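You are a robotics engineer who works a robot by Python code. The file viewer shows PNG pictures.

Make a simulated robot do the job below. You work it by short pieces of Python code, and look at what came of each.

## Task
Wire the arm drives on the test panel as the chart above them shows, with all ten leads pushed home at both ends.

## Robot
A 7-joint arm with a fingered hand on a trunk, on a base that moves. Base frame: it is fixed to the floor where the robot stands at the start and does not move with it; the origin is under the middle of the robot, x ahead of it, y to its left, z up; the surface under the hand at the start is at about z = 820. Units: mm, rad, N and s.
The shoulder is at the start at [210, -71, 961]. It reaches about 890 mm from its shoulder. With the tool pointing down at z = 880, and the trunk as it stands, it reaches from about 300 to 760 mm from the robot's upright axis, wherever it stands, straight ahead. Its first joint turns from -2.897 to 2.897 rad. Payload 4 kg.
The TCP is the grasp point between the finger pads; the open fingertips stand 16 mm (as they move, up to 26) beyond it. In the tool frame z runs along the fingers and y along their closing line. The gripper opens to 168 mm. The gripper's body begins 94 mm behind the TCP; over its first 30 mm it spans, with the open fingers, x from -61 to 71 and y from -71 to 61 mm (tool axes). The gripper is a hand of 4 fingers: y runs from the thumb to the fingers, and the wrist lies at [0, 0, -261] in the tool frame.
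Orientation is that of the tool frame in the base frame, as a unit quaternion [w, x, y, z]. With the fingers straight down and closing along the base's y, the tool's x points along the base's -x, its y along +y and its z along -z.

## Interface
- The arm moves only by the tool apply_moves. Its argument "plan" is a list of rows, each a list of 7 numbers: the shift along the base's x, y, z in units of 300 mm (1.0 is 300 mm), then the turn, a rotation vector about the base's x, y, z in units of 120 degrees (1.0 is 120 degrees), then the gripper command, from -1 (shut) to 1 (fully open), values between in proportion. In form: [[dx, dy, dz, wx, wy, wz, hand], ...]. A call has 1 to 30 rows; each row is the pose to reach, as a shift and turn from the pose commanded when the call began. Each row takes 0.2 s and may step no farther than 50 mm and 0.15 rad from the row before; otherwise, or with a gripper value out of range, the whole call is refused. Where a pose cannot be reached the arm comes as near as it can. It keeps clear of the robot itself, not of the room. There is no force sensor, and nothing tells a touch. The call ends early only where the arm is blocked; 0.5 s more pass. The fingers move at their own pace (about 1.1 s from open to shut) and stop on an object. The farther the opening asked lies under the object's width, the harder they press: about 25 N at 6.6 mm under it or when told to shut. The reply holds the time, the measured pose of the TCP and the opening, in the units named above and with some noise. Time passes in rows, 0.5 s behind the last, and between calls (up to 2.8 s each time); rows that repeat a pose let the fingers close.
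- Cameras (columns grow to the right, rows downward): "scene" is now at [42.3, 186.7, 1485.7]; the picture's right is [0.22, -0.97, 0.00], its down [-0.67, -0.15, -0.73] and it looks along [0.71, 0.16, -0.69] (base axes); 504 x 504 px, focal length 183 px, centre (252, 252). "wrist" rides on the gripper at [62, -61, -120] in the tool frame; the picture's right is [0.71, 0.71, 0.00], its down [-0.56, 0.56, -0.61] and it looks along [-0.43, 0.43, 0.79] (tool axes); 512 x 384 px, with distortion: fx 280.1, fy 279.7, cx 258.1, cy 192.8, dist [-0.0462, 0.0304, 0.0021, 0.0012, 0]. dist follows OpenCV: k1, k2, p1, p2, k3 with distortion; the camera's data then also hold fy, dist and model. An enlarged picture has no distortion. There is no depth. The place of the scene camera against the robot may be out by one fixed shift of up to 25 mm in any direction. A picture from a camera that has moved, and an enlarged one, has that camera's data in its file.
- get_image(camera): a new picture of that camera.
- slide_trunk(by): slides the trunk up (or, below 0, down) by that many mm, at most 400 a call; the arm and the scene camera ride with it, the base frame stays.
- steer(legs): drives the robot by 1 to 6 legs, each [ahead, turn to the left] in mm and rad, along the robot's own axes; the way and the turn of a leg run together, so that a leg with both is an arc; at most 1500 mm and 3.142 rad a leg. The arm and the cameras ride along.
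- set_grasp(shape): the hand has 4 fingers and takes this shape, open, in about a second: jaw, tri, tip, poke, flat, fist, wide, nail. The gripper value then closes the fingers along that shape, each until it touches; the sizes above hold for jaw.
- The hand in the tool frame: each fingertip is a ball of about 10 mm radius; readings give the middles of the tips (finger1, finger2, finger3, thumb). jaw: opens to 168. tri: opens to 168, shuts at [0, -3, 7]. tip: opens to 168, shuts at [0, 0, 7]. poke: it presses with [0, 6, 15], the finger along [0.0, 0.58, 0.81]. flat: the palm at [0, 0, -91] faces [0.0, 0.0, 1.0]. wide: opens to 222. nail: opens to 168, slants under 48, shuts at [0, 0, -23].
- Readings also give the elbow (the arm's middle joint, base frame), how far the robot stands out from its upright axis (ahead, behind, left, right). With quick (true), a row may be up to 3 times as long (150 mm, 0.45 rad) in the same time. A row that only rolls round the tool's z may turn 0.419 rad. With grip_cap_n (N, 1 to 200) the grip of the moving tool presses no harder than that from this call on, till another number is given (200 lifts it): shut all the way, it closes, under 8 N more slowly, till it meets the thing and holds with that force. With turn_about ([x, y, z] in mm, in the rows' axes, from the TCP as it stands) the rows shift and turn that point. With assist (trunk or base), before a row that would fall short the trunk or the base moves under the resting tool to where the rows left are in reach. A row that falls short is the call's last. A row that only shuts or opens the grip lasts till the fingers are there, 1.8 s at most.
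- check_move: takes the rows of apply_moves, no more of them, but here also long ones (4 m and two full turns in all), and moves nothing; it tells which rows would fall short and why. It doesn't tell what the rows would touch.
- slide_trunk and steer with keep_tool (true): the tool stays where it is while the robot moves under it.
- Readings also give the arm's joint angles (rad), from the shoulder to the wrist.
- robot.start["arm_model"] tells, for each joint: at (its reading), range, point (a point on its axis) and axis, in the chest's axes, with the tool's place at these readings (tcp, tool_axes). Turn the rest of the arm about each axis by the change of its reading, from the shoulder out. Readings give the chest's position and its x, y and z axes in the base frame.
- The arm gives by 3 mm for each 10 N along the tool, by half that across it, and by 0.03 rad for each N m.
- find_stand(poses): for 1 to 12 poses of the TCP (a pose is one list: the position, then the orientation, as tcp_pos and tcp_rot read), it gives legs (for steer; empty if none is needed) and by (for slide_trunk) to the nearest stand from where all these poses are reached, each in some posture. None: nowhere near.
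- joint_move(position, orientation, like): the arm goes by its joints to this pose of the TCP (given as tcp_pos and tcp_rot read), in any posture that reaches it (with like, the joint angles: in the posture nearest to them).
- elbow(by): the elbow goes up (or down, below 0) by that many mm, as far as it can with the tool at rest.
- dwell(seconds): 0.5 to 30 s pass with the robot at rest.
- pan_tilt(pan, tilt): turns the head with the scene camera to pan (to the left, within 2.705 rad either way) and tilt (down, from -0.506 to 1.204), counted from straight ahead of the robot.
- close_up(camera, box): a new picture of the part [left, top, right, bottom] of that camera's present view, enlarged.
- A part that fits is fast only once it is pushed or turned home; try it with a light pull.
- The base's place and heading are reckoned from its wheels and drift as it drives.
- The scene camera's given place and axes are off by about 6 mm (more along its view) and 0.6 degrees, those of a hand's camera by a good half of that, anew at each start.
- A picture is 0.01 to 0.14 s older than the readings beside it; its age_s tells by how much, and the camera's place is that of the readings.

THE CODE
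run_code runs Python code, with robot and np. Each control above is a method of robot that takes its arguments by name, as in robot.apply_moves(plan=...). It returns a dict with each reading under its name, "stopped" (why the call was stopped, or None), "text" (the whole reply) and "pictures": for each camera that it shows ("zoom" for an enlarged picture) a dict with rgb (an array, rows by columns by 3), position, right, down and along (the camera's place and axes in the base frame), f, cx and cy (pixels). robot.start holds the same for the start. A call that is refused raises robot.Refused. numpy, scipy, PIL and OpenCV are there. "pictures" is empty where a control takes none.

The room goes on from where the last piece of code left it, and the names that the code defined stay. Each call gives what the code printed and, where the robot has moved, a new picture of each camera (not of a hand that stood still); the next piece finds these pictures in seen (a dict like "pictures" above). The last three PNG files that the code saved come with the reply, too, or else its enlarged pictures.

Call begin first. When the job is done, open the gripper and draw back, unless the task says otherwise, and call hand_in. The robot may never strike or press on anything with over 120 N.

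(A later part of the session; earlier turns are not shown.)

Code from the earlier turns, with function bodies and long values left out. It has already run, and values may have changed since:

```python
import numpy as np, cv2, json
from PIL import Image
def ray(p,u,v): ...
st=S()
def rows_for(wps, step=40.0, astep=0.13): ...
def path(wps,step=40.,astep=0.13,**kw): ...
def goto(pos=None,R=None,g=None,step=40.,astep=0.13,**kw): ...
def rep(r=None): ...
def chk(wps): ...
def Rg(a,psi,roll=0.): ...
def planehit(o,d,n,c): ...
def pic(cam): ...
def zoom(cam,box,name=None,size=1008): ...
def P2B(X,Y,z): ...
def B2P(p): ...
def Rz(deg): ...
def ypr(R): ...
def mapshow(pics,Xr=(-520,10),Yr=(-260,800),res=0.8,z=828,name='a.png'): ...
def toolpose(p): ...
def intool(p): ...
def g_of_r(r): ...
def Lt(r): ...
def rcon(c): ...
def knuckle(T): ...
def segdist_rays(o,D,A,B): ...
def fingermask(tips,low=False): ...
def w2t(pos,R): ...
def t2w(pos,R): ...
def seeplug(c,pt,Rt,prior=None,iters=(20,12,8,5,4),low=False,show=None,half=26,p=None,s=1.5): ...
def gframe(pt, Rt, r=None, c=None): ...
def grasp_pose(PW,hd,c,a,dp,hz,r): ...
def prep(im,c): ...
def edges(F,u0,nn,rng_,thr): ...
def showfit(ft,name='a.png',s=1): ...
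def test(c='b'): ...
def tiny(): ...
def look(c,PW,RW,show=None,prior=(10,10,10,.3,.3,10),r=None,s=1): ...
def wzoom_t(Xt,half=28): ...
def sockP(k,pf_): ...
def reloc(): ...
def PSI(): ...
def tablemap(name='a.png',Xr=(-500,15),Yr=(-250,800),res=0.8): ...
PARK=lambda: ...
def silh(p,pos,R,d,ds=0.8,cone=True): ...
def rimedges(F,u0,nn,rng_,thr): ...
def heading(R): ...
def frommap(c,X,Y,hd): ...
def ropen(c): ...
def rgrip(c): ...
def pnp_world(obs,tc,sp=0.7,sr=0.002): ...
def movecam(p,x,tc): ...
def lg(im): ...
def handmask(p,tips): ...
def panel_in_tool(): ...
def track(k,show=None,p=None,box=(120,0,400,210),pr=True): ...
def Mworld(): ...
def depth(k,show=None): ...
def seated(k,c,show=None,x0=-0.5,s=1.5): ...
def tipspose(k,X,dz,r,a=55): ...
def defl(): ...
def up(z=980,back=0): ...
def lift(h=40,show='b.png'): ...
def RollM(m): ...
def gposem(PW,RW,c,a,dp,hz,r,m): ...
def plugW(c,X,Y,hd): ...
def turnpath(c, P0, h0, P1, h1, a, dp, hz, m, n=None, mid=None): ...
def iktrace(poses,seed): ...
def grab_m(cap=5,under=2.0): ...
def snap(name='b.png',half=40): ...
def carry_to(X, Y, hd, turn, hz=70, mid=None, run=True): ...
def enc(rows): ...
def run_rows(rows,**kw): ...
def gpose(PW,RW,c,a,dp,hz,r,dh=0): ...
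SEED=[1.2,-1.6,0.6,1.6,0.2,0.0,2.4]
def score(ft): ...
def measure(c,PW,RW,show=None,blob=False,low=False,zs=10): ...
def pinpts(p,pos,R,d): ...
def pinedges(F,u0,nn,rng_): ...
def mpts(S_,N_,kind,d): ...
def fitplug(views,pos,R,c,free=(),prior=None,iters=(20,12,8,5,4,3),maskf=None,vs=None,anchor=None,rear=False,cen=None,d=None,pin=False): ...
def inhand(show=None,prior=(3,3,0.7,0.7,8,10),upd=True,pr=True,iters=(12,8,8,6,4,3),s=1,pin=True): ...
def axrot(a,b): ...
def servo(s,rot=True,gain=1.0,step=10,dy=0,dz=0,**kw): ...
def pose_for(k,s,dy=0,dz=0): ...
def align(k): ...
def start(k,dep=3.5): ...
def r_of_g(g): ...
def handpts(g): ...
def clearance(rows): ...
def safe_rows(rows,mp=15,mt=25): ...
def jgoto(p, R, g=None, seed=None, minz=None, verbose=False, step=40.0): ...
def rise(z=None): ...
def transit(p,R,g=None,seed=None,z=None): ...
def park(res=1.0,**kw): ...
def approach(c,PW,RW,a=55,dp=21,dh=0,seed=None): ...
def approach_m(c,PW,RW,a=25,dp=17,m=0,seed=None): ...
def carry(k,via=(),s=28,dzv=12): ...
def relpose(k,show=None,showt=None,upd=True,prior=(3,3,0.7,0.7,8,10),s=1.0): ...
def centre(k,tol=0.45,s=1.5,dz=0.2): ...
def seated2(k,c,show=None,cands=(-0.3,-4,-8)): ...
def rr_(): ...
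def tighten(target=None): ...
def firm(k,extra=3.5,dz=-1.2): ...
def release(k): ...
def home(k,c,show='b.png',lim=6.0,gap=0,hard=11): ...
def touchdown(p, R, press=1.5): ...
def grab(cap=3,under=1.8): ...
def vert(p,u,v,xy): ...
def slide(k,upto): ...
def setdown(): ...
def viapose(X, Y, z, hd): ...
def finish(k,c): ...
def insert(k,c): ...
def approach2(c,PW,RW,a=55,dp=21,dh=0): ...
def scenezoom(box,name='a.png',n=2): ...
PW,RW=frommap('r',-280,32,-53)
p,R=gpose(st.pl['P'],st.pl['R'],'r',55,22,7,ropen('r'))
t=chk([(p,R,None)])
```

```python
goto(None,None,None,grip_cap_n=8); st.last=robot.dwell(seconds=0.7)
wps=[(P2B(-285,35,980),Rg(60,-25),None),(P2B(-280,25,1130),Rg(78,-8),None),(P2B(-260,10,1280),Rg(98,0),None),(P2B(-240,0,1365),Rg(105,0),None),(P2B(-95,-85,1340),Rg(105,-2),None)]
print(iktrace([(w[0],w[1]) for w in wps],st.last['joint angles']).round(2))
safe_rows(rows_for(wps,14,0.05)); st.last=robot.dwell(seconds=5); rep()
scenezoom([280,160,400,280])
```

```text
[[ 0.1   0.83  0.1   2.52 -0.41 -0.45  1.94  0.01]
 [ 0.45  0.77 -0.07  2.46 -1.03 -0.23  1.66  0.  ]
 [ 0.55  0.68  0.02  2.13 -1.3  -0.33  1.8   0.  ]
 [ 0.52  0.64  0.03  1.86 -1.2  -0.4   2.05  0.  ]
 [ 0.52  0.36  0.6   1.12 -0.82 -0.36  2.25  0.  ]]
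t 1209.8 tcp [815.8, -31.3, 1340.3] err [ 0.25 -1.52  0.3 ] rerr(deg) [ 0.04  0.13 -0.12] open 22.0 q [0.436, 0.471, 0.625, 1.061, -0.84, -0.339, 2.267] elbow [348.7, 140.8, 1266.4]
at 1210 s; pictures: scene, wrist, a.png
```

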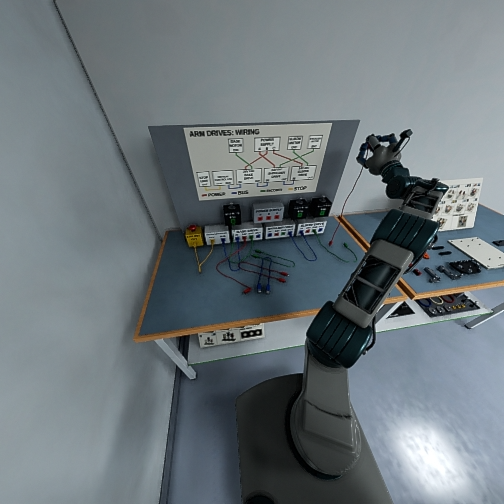

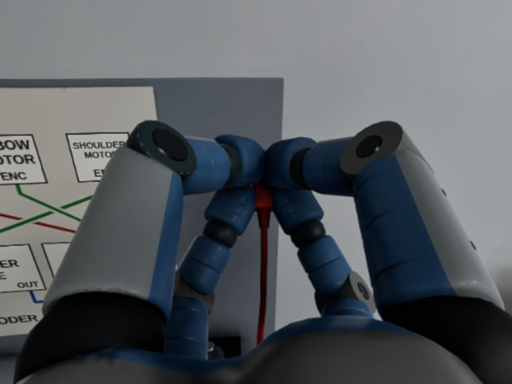

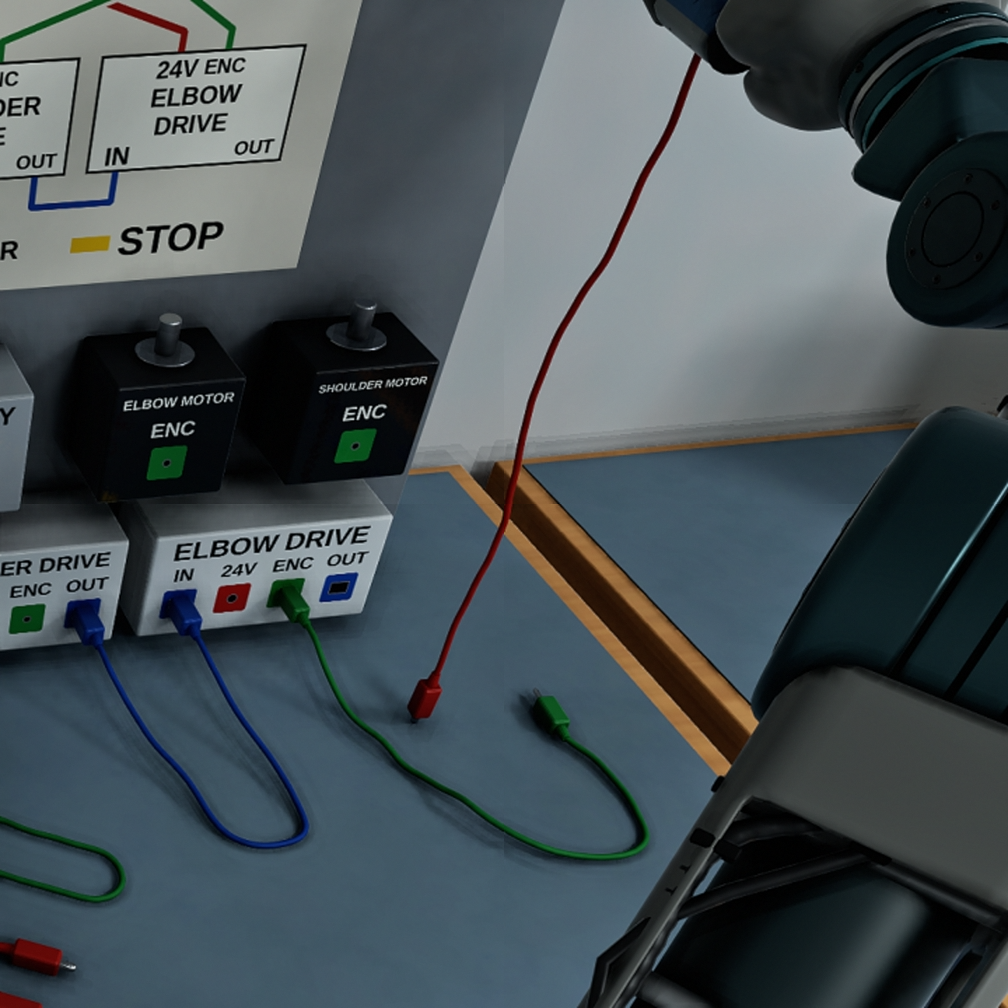

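```python
full=pic('scene')
for z in (820,830,840,850,860,870): print(z,B2P(planehit(*ray(full,329.3,246.2),np.array([0,0,1.]),z)).round(1))
for i in range(3):
    z=zoom('scene',[290,206,374,290]); rgb=z['rgb'].astype(int); m=(rgb[...,0]>rgb[...,1]*2.2)&(rgb[...,0]>50); m[:200]=0; ys,xs=np.nonzero(m[:,:400]); j=ys.argmax(); print(xs[j],ys[j],[B2P(planehit(*ray(z,xs[j],ys[j]),np.array([0,0,1.]),zz)).round(0) for zz in (830,850,870)])
Image.fromarray(z['rgb']).resize((1008,1008),Image.LANCZOS).save('a.png')
```

```text
820 [-105.8  -68.7  820. ]
830 [-115.9  -60.7  830. ]
840 [-126.1  -52.7  840. ]
850 [-136.2  -44.7  850. ]
860 [-146.3  -36.7  860. ]
870 [-156.5  -28.7  870. ]
238 235 [array([-108.,  -67.,  830.]), array([-128.,  -51.,  850.]), array([-149.,  -34.,  870.])]
238 235 [array([-108.,  -67.,  830.]), array([-128.,  -51.,  850.]), array([-149.,  -34.,  870.])]
238 235 [array([-108.,  -67.,  830.]), array([-128.,  -51.,  850.]), array([-149.,  -34.,  870.])]
at 1210 s; pictures: a.png
```

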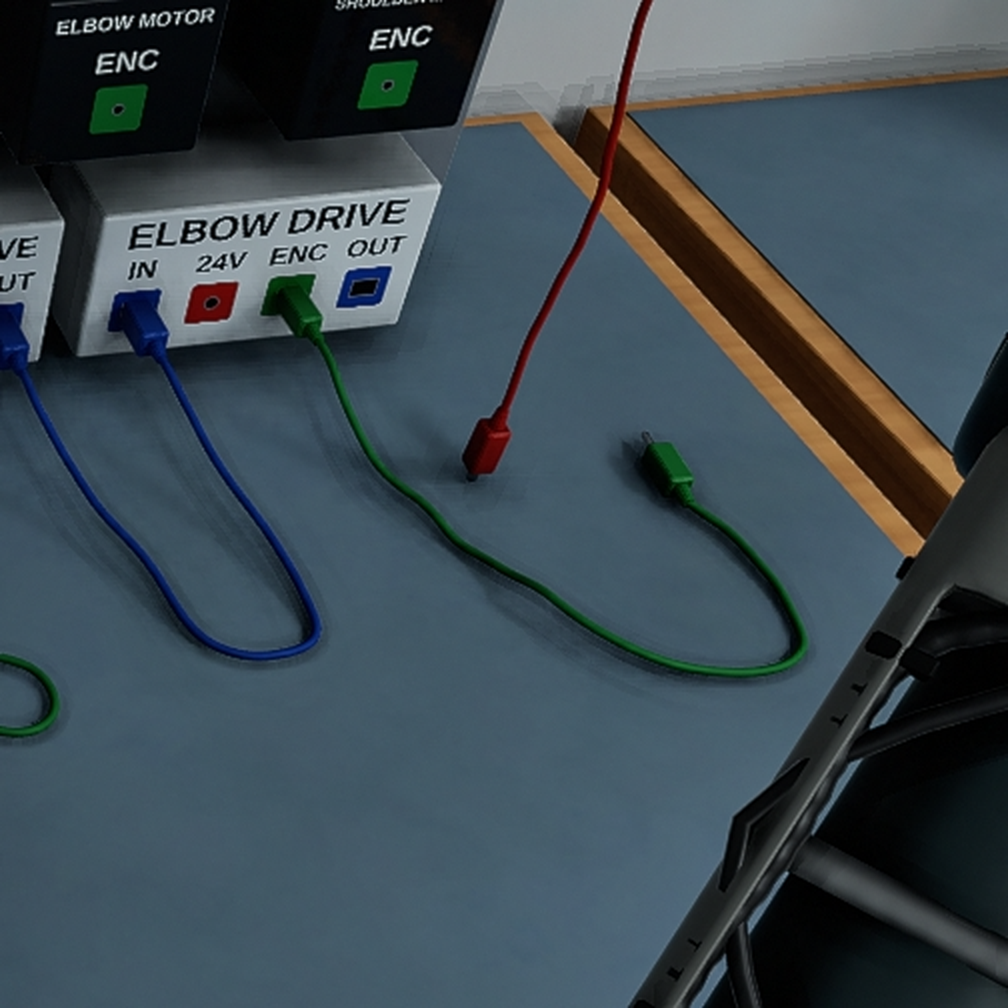

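```python
safe_rows(rows_for([(P2B(-97,-80,1375),Rg(105,-2),None,5),(P2B(-85,-92,1375),Rg(105,-2),None,2)],10,0.05)); st.last=robot.dwell(seconds=5)
wps=[(P2B(-85,-92,1338),Rg(105,-2),None,4),(P2B(-130,-92,1319),Rg(104,-2),None,8),(P2B(-185,-92,1272),Rg(100,-2),None,10),(P2B(-235,-88,1205),Rg(92,-2),None,10)]
safe_rows(rows_for(wps,10,0.05)); rep()
scenezoom([280,180,400,300])
```

```text
t 1226.5 tcp [676.1, -43.5, 1204.3] err [ 0.02 -1.21 -0.7 ] rerr(deg) [ 0.11 -0.18  0.05] open 22.0 q [0.431, 0.855, 0.445, 1.73, -1.276, -0.244, 1.784] elbow [280.6, 141.9, 1297.8]
at 1227 s; pictures: scene, wrist, a.png
```

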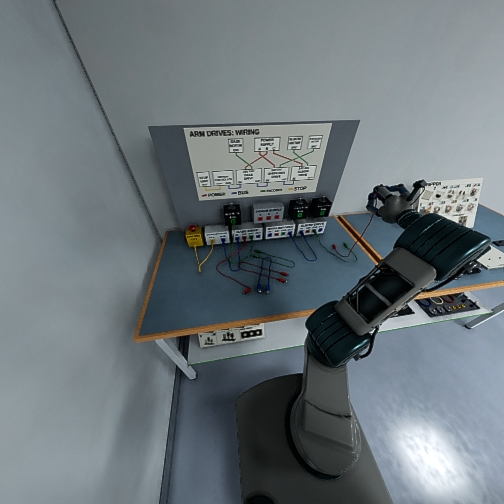

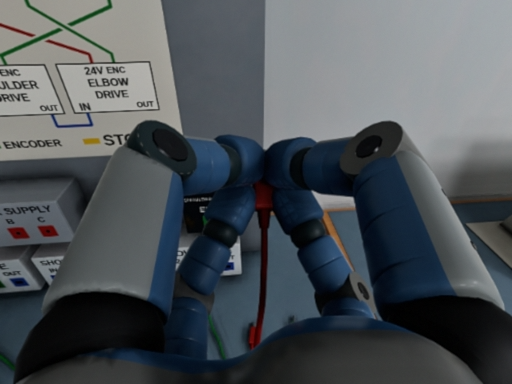

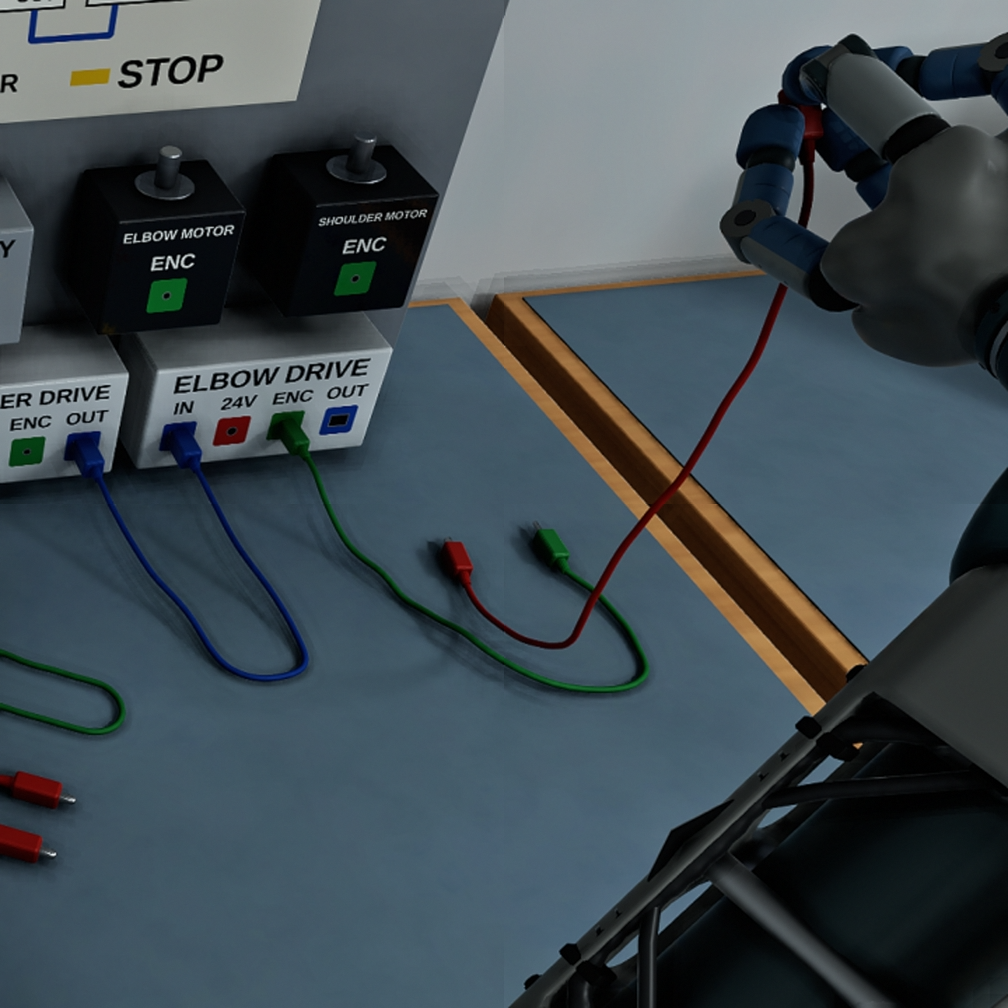

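```python
wps=[(P2B(-265,-55,1110),Rg(78,0),None,12),(P2B(-240,0,1010),Rg(64,2),None,12),(P2B(-150,25,925),Rg(55,PSI()),None,12)]
print(iktrace([(w[0],w[1]) for w in wps],st.last['joint angles']).round(2))
safe_rows(rows_for(wps,12,0.05)); goto(None,None,None,grip_cap_n=3); st.last=robot.dwell(seconds=1.2); print(rr_()); st.pl.pop('anchor',None); ft=inhand(None); ft=inhand('b.png',s=1.5); st.pl['anchor']=(ft['pos'],ft['R']); rep()
```

```text
[[ 0.4   0.94  0.39  1.96 -1.22 -0.05  1.62  0.  ]
 [ 0.27  0.91  0.41  2.06 -0.97 -0.01  1.56  0.  ]
 [ 0.17  0.71  0.68  1.76 -0.69 -0.02  1.72  0.  ]]
[18.7 19.3 19.6 18.2]
 in hand: pinch [-21.4  -0.7   4.9] tilt,yaw,roll [52.7  0.2 -2.6] | tip [-121.3   25.4  906.3] ypr [ 0.2 -2.3 -2.6] n 62 11 5 12 0.40 | defl [ 0.6 -1.2 -1.6]
 in hand: pinch [-21.5  -0.5   5.2] tilt,yaw,roll [51.2  1.2  0.6] | tip [-121.2   26.1  906.8] ypr [ 1.2 -3.8  0.5] n 63 11 5 6 0.54 | defl [ 0.6 -1.2 -1.6]
t 1235.0 tcp [753.9, 75.1, 923.4] err [ 0.7  -1.12 -1.6 ] rerr(deg) [ 0.2  -0.14 -0.  ] open 21.9 q [0.19, 0.693, 0.682, 1.763, -0.695, -0.028, 1.716] elbow [368.5, 176.3, 1256.3]
at 1235 s; pictures: scene, wrist, b.png
```

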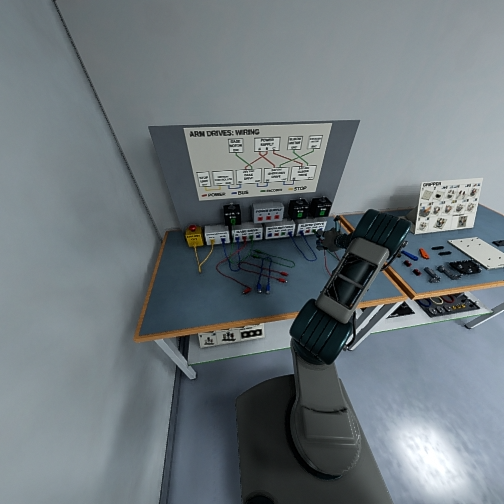

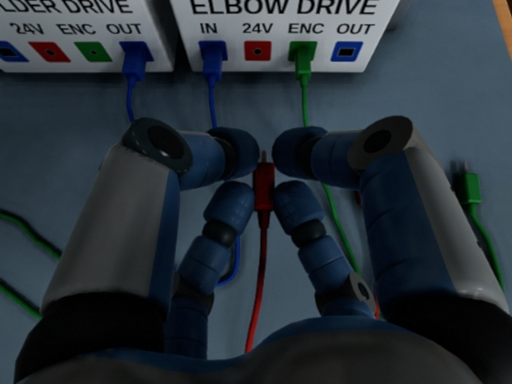

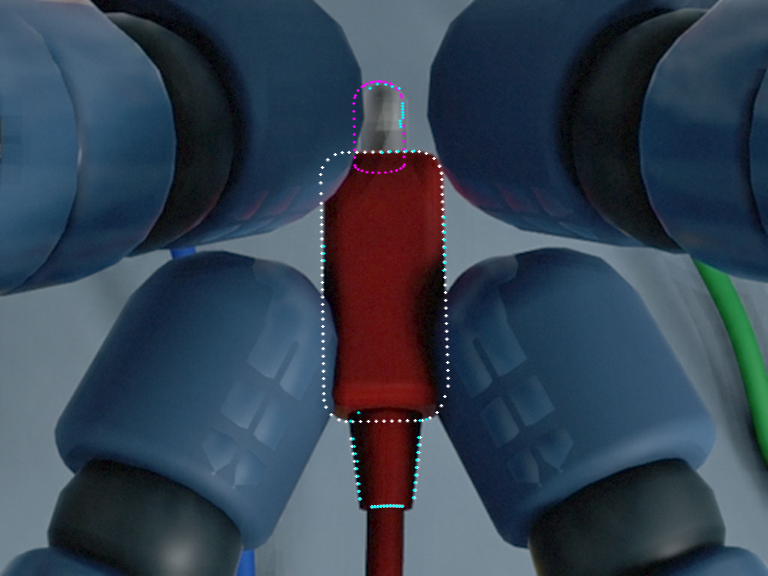

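```python
k='E_24'; r=carry(k,dzv=25); r=align(k); print(centre(k))
```

```text
tip-hole [-29.54  -1.72  -0.52] ypr [-0.9 -0.1 -2.7] | pinch [-22.2  -0.4   5.8] n 58 11 5 14 0.25 | panel 216 defl [-2.3 -1.7 -0.4]
 tip-hole [-9.26  1.07  1.17] ypr [ 0.1  0.1 -1.3] | pinch [-22.2  -0.2   5.7] n 63 11 5 14 0.34 | panel 120 defl [-0.9  0.1  0.5]
 tip-hole [-4.88 -0.12 -0.08] ypr [ 0.1 -1.1 -0.9] | pinch [-22.1  -0.1   5.7] n 60 11 5 12 0.27 | panel 87 defl [-1.5  0.1  0.5]
  (weak fit: pitch kept)
 tip-hole [-1.67 -0.56  0.34] ypr [ 0.  -1.3 -0.1] | pinch [-22.1  -0.1   5.8] n 64 11 5 14 0.33 | panel 43 defl [-1.5 -1.   0.3]
  (weak fit: pitch kept)
 tip-hole [-1.78 -0.13  0.15] ypr [ 0.  -1.2 -0.7] | pinch [-22.1  -0.2   5.8] n 64 11 5 14 0.32 | panel 45 defl [-1.8 -0.9  0.1]
True
at 1240 s; pictures: scene, wrist, c.png
```

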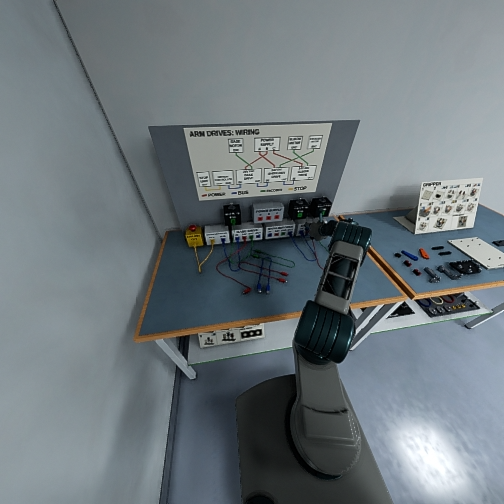

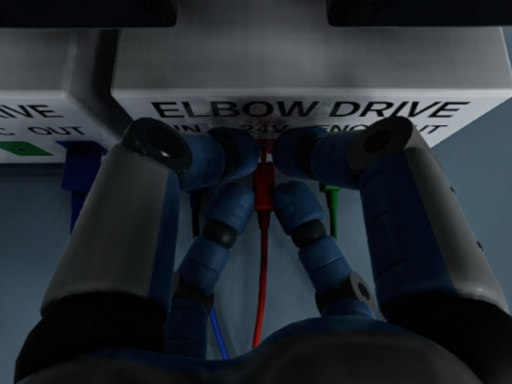

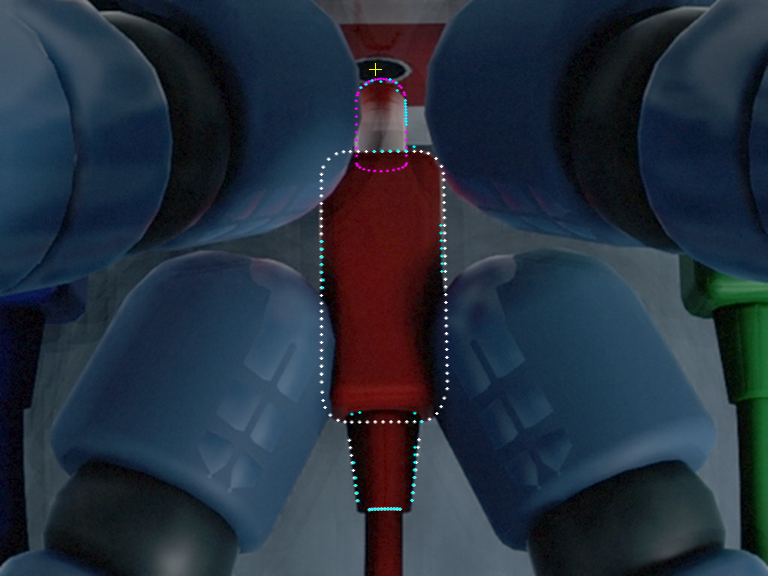

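```python
insert(k,'r')
```

```text
(weak fit: pitch kept)
 tip-hole [ 2.35 -0.17 -0.24] ypr [ 1.1 -1.1  0.4] | pinch [-21.6   0.2   6. ] n 62 11 4 6 0.48 | panel 17 defl [-2.  -2.4  0.3]
 firm: 22.6 [ 8.8 16.8 18.1 10.3] defl [-0.6 -1.5 -0.7]
  push [(3.0, [-3.9, -1.6, 0.2]), (6.0, [-3.3, -2.2, 0.6]), (9.0, [-5.7, -3.2, 0.2]), (11.7, [-7.1, -3.1, 0.2])] advance 6.5 of 7.2
 open: 34.1 [27.1 26.3 26.  26. ]
 seated E_24 : gap 4.15 [-0.3 -0. ] ypr [ 2.5 -1.5 -3.9] n 98 11 0.22 panel 95
 home: (defl,advance-gap) [(-4.2, -2.3), (-4.1, -0.1), (-1.7, 4.5), (-4.2, 4.3), (-3.2, 7.5), (-5.0, 7.8), (-6.9, 8.2)] [-6.9 -4.  -0.8]
 seated E_24 : gap -0.22 [-0.2 -0.2] ypr [ 1.  -1.5 -1.4] n 82 11 0.25 panel 87
final gap E_24 -0.22
at 1266 s; pictures: scene, wrist, a.png, b.png
```

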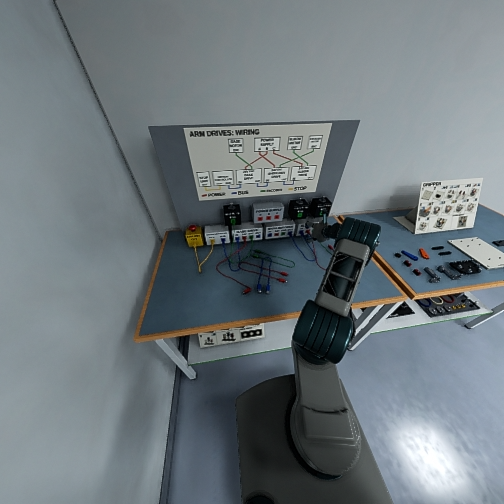

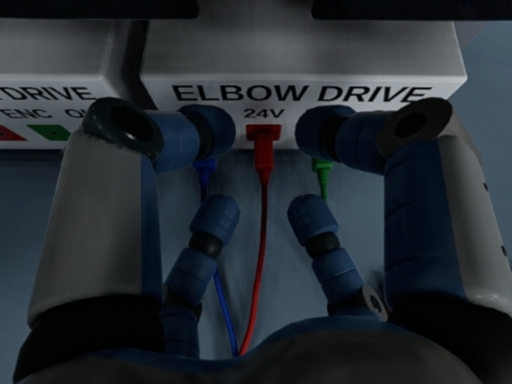

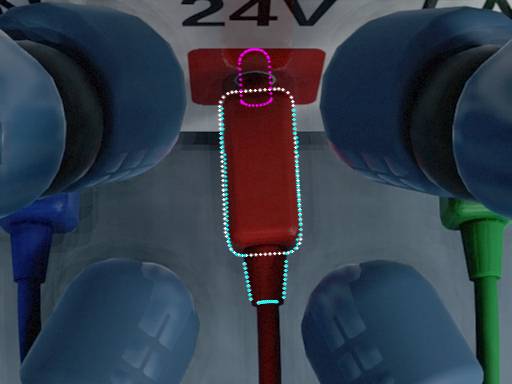

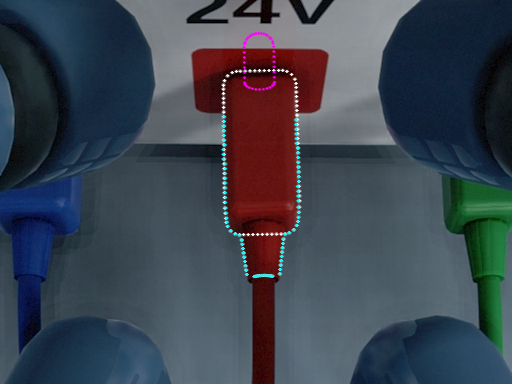

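```python
park(1.0); rep(); print(st.last['chest position'])
```

```text
t 1270.7 tcp [590.1, -189.8, 1061.2] err [-0.84  0.62  1.2 ] rerr(deg) [ 0.09  0.11 -0.1 ] open 36.1 q [0.581, 0.579, 0.571, 1.141, -0.56, 0.846, 2.225] elbow [292.9, 103.5, 1280.2]
[12.5, 334.9, 1077.0]
at 1271 s; pictures: scene, wrist, a.png
```

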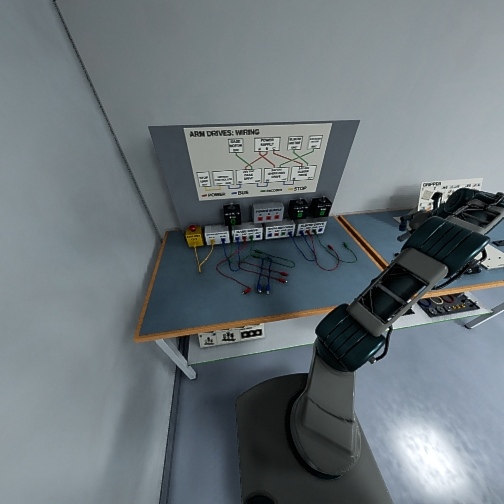

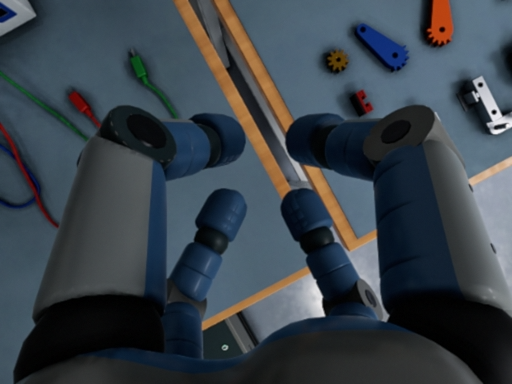

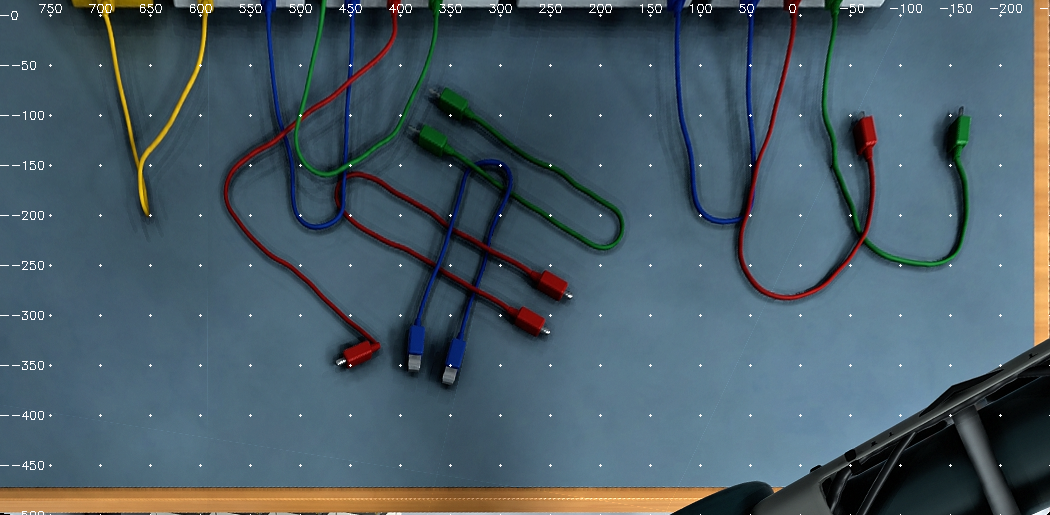

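```python
PW,RW=frommap('r',-305,268,-122)
def pullposes(c,PW,RW,pts,m,a=25,dp=17,hz=40):
    out=[gposem(PW,RW,c,a,dp,10,rgrip(c),m),gposem(PW,RW,c,a,dp,hz,rgrip(c),m)]
    for X,Y,hd,*h in pts:
        P,R=plugW(c,X,Y,hd); out.append(gposem(P,R,c,a,dp,h[0] if h else hz,rgrip(c),m))
    return out
pts=[(-360,180,-115),(-400,90,-100),(-400,-30,-80),(-370,-120,-60),(-330,-175,-45)]
for m in range(4):
    ps=pullposes('r',PW,RW,pts,m)
    for j7 in (-2,0,2):
        tr=iktrace(ps,[1.3,-1.3,0.6,1.8,0,0.8,j7])
        if tr[:,7].max()<1: print('m',m,j7); print(tr.round(2)); break
```

```text
map: front at [-312.45  258.91  826.55] heading -120.8 n 110 / 121 0.15
m 1 -2
[[ 0.8  -1.23  0.91  1.3   0.74  1.21 -0.48  0.  ]
 [ 0.75 -1.18  0.84  1.33  0.83  1.24 -0.57  0.  ]
 [ 1.02 -1.37  0.69  1.59  0.69  1.08 -0.59  0.  ]
 [ 1.26 -1.46  0.55  1.84  0.62  0.82 -0.86  0.  ]
 [ 1.46 -1.34  0.53  1.85  0.5   0.56 -1.4   0.  ]
 [ 1.54 -1.14  0.63  1.65  0.29  0.48 -1.9   0.  ]
 [ 1.5  -0.94  0.78  1.38  0.1   0.55 -2.22  0.  ]]
m 2 0
[[ 0.74 -1.17  0.87  1.37  0.69  1.18  1.13  0.  ]
 [ 0.7  -1.13  0.8   1.39  0.78  1.22  1.04  0.  ]
 [ 0.95 -1.29  0.65  1.65  0.66  1.05  1.    0.  ]
 [ 1.18 -1.37  0.51  1.9   0.6   0.8   0.72  0.  ]
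 [ 1.39 -1.26  0.5   1.91  0.49  0.54  0.18  0.  ]
 [ 1.48 -1.07  0.61  1.7   0.28  0.46 -0.33  0.  ]
 [ 1.46 -0.88  0.76  1.42  0.1   0.53 -0.65  0.  ]]
m 3 0
[[ 0.92 -1.41  1.17  0.84  1.29  1.34  2.13  0.  ]
 [ 0.85 -1.34  1.07  0.94  1.33  1.34  2.09  0.  ]
 [ 1.35 -1.75  1.05  0.95  1.24  1.26  2.01  0.  ]
 [ 1.86 -2.05  0.95  1.12  0.92  1.05  1.91  0.  ]
 [ 2.08 -1.96  0.9   1.19  0.63  0.81  1.54  0.  ]
 [ 2.06 -1.7   0.96  1.06  0.37  0.74  1.16  0.  ]
 [ 1.89 -1.39  1.06  0.87  0.16  0.78  0.92  0.  ]]
at 1271 s; pictures: none, as the robot has not moved
```

```python
ps=pullposes('r',PW,RW,pts,2)
sd=list(st.last['joint angles']); sd[6]=1.1; sd[0]=0.0
tr=iktrace(ps,sd); print(tr.round(2))
ft=approach_m('r',PW,RW,a=25,dp=17,m=2,seed=tr[1,:7]); rep()
```

```text
[[-0.34  0.29  0.67  1.74  0.59  0.88  0.92  0.  ]
 [-0.33  0.27  0.61  1.73  0.65  0.95  0.86  0.  ]
 [-0.25  0.37  0.45  2.01  0.58  0.74  0.71  0.  ]
 [-0.08  0.43  0.3   2.24  0.48  0.46  0.35  0.  ]
 [ 0.23  0.43  0.31  2.2   0.3   0.28 -0.19  0.  ]
 [ 0.46  0.38  0.45  1.97  0.09  0.3  -0.63  0.  ]
 [ 0.59  0.31  0.63  1.66 -0.06  0.42 -0.88  0.  ]]
Traceback (most recent call last):
  File "code150", line 4, in <module>
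    ft=approach_m('r',PW,RW,a=25,dp=17,m=2,seed=tr[1,:7]); rep()
  File "code89", line 64, in approach_m
    transit(p,R,g_of_r(ro),seed)
    ~~~~~~~^^^^^^^^^^^^^^^^^^^^^
  File "code89", line 50, in transit
    jgoto(P2B(min(P[0],-150),P[1],max(z,P[2])),R,g,seed)
    ~~~~~^^^^^^^^^^^^^^^^^^^^^^^^^^^^^^^^^^^^^^^^^^^^^^^
  File "code89", line 29, in jgoto
    if e>2: raise RuntimeError('no ik %s %s'%(q,e))
            ^^^^^^^^^^^^^^^^^^^^^^^^^^^^^^^^^^^^^^^
RuntimeError: no ik [-0.3   0.15  0.39  1.4   1.42  1.22  0.06] 25.12690695273808
at 1271 s; pictures: none, as the robot has not moved
```

```python
def approach_m2(c,PW,RW,a=25,dp=17,m=0,seed=None,a0=0,z0=1030):
    ro=ropen(c)+0.7; p,R=gposem(PW,RW,c,a,dp,40,ro,m)
    R0=gposem(PW,RW,c,a0,dp,40,ro,m)[1]; rise(); P=B2P(p)
    jgoto(P2B(min(P[0],-150),P[1],z0),R0,g_of_r(ro),seed)
    safe_rows(rows_for([(p,R,g_of_r(ro))],25,0.1),10,15)
    t=chk([(p-[0,0,33],R,None)])
    if not t.startswith('every'): raise RuntimeError(t[:300])
    ft=measure(c,PW,RW,blob=True,zs=1.5); PW,RW=ft['P'],Rz(heading(ft['RW']))
    goto(*gposem(PW,RW,c,a,dp,24,ro,m),step=15); ft=measure(c,PW,RW,'a.png',zs=1.5)
    st.pl=dict(c=c,P=ft['P'],R=Rz(heading(ft['RW'])),a=a,dp=dp,m=m,dh=0); return ft
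ft=approach_m2('r',PW,RW,a=25,dp=17,m=2,seed=tr[1,:7]); rep()
```

```text
plug [-313.3  258.4  824.2] ypr [-120.   -0.    0.] n 82 10 12 0.31 | defl [-0.1 -2.   0.5]
 plug [-313.5  258.6  824.4] ypr [-119.7   -0.2   -0. ] n 69 8 0 0.30 | defl [-0.2 -1.8 -1. ]
t 1277.0 tcp [577.2, 302.0, 854.6] err [-0.04 -1.83 -1.02] rerr(deg) [-0.1   0.28 -0.39] open 35.6 q [-0.302, 0.243, 0.63, 1.758, 0.618, 0.911, 0.901] elbow [409.3, 418.8, 1267.0]
at 1277 s; pictures: scene, wrist, a.png
```

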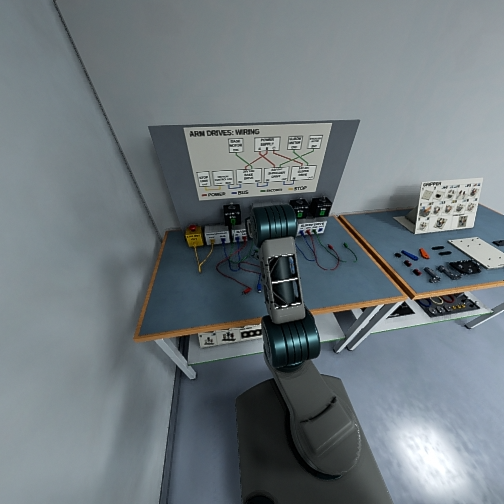

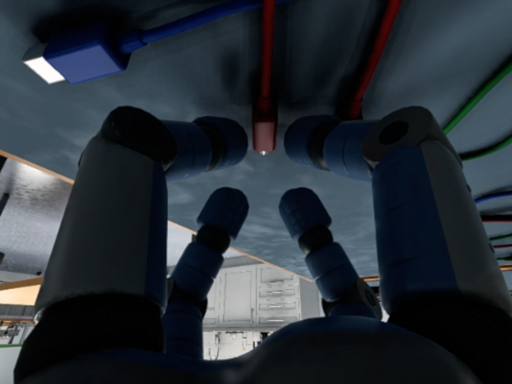

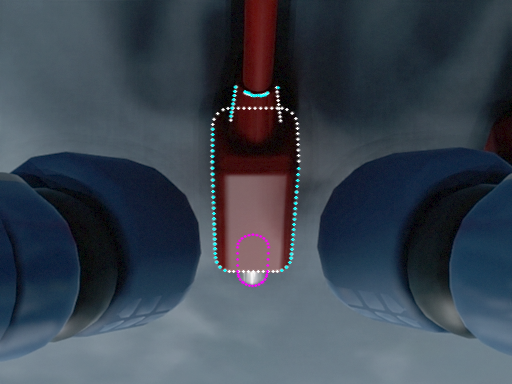

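```python
st.pl['P'][2]=825.8; grab_m()
pl=st.pl; ps=pullposes('r',pl['P'],pl['R'],pts,2,hz=35)
path([(ps[1][0],ps[1][1],None,6)]); snap('b.png')
safe_rows(rows_for([(p,R,None,10) for p,R in ps[2:5]],10,0.06),10,10); rep()
tablemap(res=1.0)
```

```text
down: defl [ 2.   -0.58  3.19]
 shut: 32.7 [[21.5, -0.1, 4.1], [0.2, 17.2, 3.7], [-19.1, -0.1, 3.4], [0.5, -21.0, 3.9]] defl [ 0.14 -0.06  1.09]
t 1289.0 tcp [506.3, 8.9, 867.6] err [ 0.33 -1.74  0.4 ] rerr(deg) [-0.24 -0.22 -0.32] open 25.9 q [0.271, 0.368, 0.305, 2.222, 0.305, 0.269, -0.166] elbow [329.7, 241.7, 1316.5]
at 1289 s; pictures: scene, wrist, b.png, a.png
```

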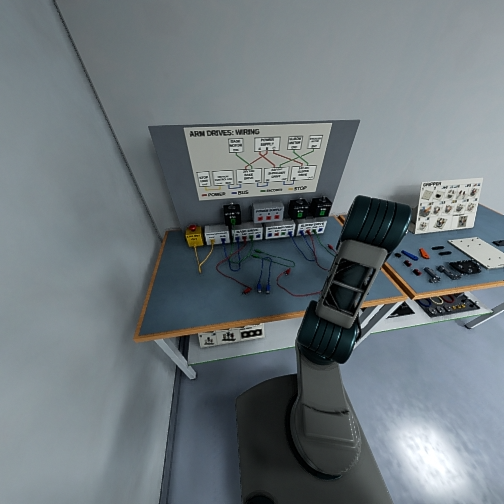

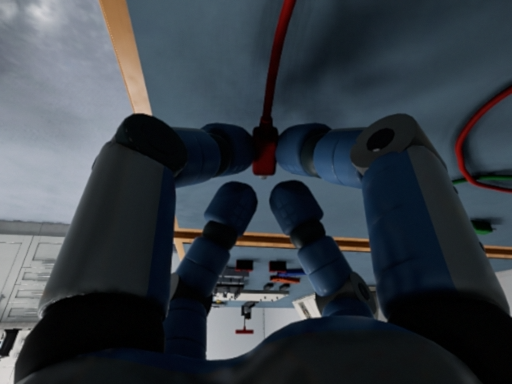

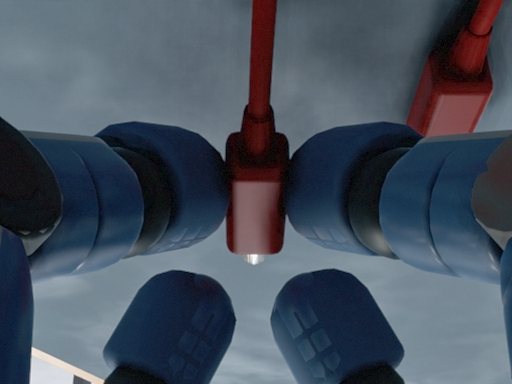

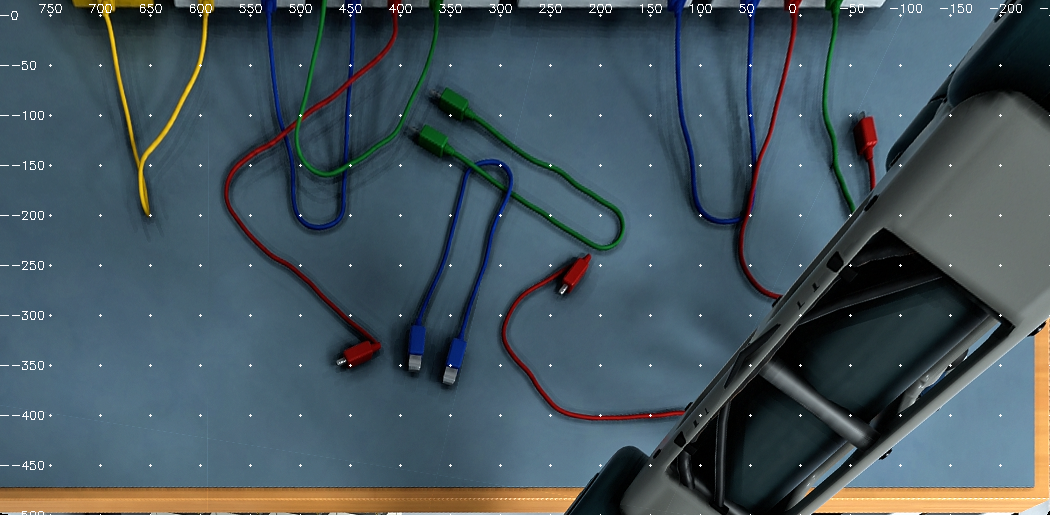

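```python
ps=pullposes('r',pl['P'],pl['R'],[(-385,-120,-65),(-345,-180,-45)],2,hz=35)
safe_rows(rows_for([(p,R,None,10) for p,R in ps[2:]],10,0.06),10,10)
pl['P'],pl['R']=plugW('r',-345,-180,-45); setdown(); park(1.0); rep()
```

```text
set down: defl [ 0.4 -1.7  1.9] open 33.0 [25.  23.6 22.9 25.5]
t 1305.6 tcp [591.6, -193.0, 1061.6] err [ 0.66 -2.58  1.6 ] rerr(deg) [ 0.13  0.09 -0.25] open 37.2 q [0.773, 0.309, 0.508, 1.236, -0.475, 0.812, 2.217] elbow [278.3, 93.9, 1287.7]
at 1306 s; pictures: scene, wrist, a.png
```

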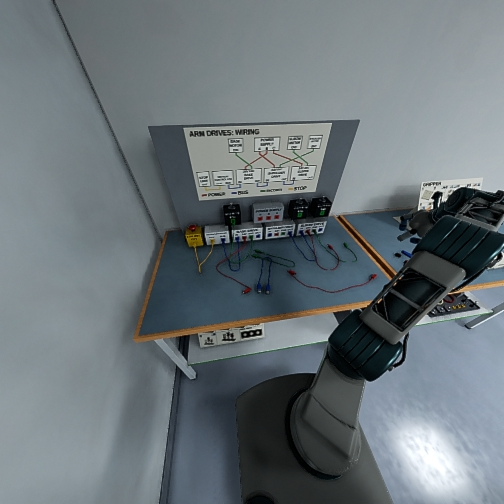

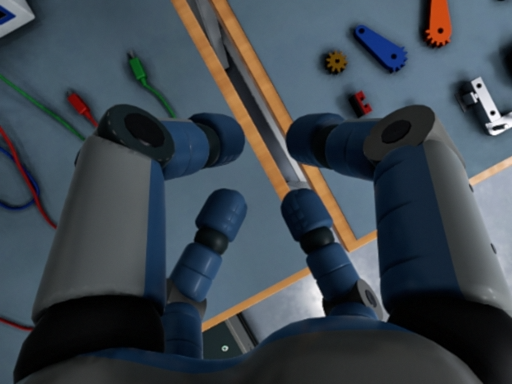

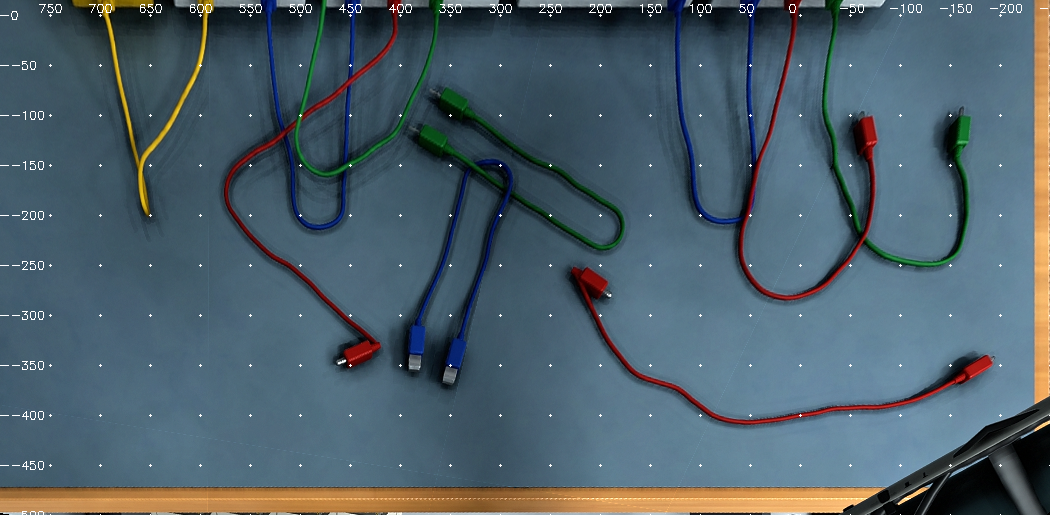

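```python
PW,RW=frommap('g',-88,345,58)
sd=[0.8,-1.2,0.9,1.2,-0.8,0.0,1.8]
print(iktrace([gpose(PW,RW,'g',55,22,45,26),gpose(PW,RW,'g',55,22,10,26)],sd).round(2))
print(iktrace([gpose(PW,RW,'g',55,22,45,26),gpose(PW,RW,'g',55,22,10,26)],st.last['joint angles']).round(2))
p,R=gpose(PW,RW,'g',55,22,10,26); print(clearance([(p,R,g_of_r(26))]))
mapshow(st.map,(-260,10),(150,480),0.35,name='b.png');
```

```text
map: front at [-80.78 359.18 826.55] heading 59.6 n 120 / 131 0.36
[[ 0.78 -0.55  1.23  0.86 -1.01  0.39  1.81  0.01]
 [ 0.77 -0.53  1.32  0.84 -0.99  0.36  1.76  0.  ]]
[[ 0.41 -0.05  1.11  1.13 -1.05  0.37  1.64  0.  ]
 [ 0.4  -0.05  1.2   1.09 -1.03  0.35  1.59  0.  ]]
(44.0, -2.3)
at 1306 s; pictures: b.png
```

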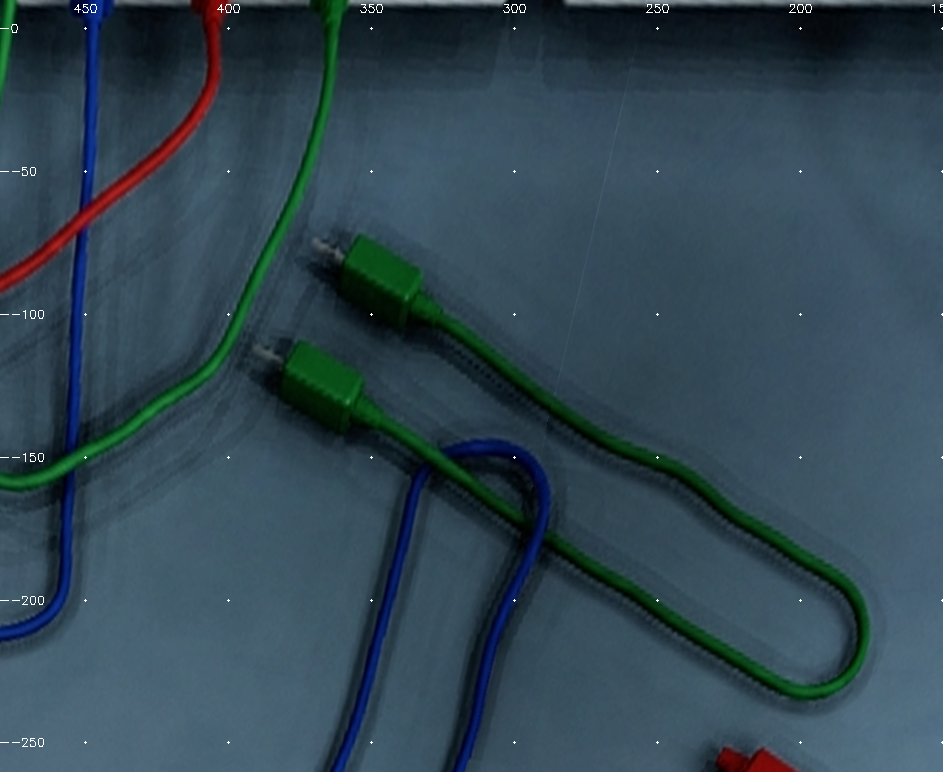

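```python
ft=approach('g',PW,RW,a=55,dp=22,seed=[0.41,-0.05,1.11,1.13,-1.05,0.37,1.64]); rep()
```

```text
plug [-82.2 360.6 827.6] ypr [58.3  0.1  0. ] n 102 11 12 0.18 | defl [ 0.6 -2.7 -0.1]
 plug [-81.5 359.2 827.9] ypr [58.2  0.   0.2] n 70 11 10 0.26 | defl [-0.7 -1.6 -0.3]
t 1312.1 tcp [788.9, 397.6, 863.4] err [-0.57 -1.69 -0.3 ] rerr(deg) [ 0.07 -0.07 -0.11] open 32.5 q [0.344, 0.031, 1.127, 1.187, -1.026, 0.333, 1.573] elbow [471.4, 210.5, 1154.4]
at 1312 s; pictures: scene, wrist, a.png
```

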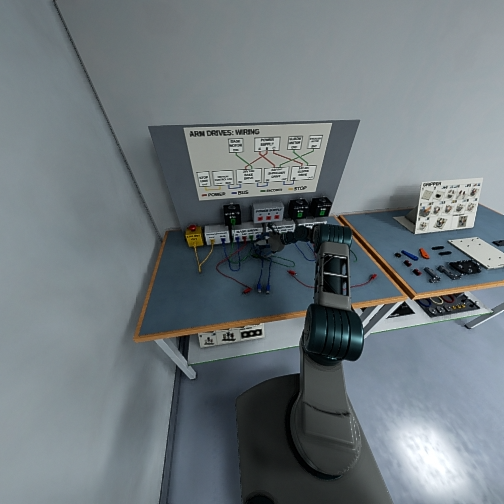

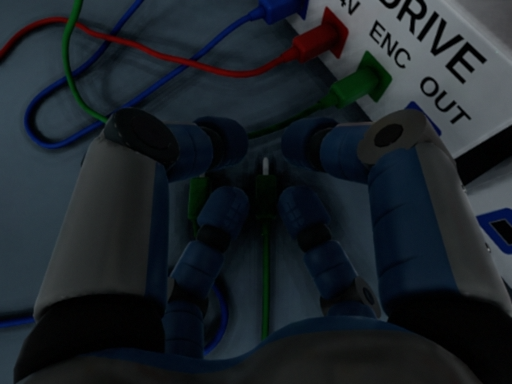

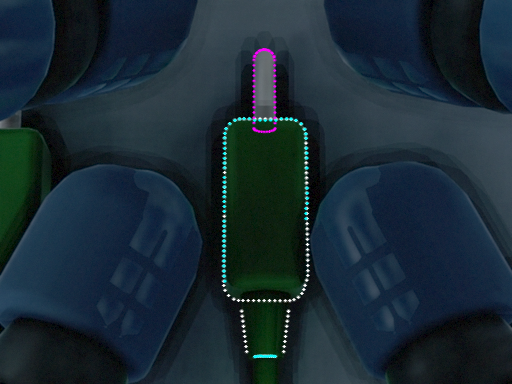

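```python
ft=grab(); ft=lift(40,'b.png'); k='S_ENC'
r=carry(k,via=[viapose(-65,300,875,40),viapose(-55,220,875,15)]); r=align(k); print(centre(k))
```

```text
touchdown at -4.1, give 2.7
 shut: 21.7 [16.4 20.4 20.  16.9] defl [ 0.3 -2.9  0.6]
  (weak fit: pitch kept)
 in hand: pinch [-23.7  -0.1   5. ] tilt,yaw,roll [54.9 -0.8  0.7] | tip [-72.9 372.5 825.2] ypr [57.4 -0.1  0.7] n 23 11 1 9 0.45 | defl [ 0.3 -2.9  0.6]
  (weak fit: pitch kept)
 in hand: pinch [-23.9   0.    5. ] tilt,yaw,roll [54.9  1.6  1.6] | tip [-73.9 373.8 865. ] ypr [59.8 -0.1  1.6] n 35 8 0 16 0.34 | defl [-0.  -1.6  1.1]
  (weak fit: pitch kept)
 tip-hole [-29.57  -0.09   2.12] ypr [ 0.4 -0.3 -1.7] | pinch [-23.6  -0.2   4.8] n 42 9 1 13 0.37 | panel 233 defl [-1.4 -1.3  1.4]
  (weak fit: pitch kept)
 tip-hole [-10.06  -0.72  -0.01] ypr [-0.1  0.1 -1.1] | pinch [-23.5  -0.2   4.7] n 43 11 2 10 0.33 | panel 180 defl [-1.6 -1.7  1.7]
  (weak fit: pitch kept)
 tip-hole [-4.84 -0.6  -0.18] ypr [-0.2  0.  -2.4] | pinch [-23.5  -0.3   4.7] n 31 11 2 6 0.43 | panel 155 defl [-1.4 -1.7  0.1]
  (weak fit: pitch kept)
 tip-hole [-1.41 -0.01 -0.57] ypr [-0.2 -0.1 -2.8] | pinch [-23.5  -0.3   4.5] n 39 11 2 9 0.38 | panel 129 defl [-0.3 -2.4 -0. ]
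  (weak fit: pitch kept)
 tip-hole [-1.71 -0.02  0.06] ypr [-0.1 -0.4 -5.4] | pinch [-23.4  -0.5   4.4] n 36 11 1 7 0.46 | panel 130 defl [-0.5 -2.5 -0.3]
True
at 1330 s; pictures: scene, wrist, a.png, b.png, c.png
```

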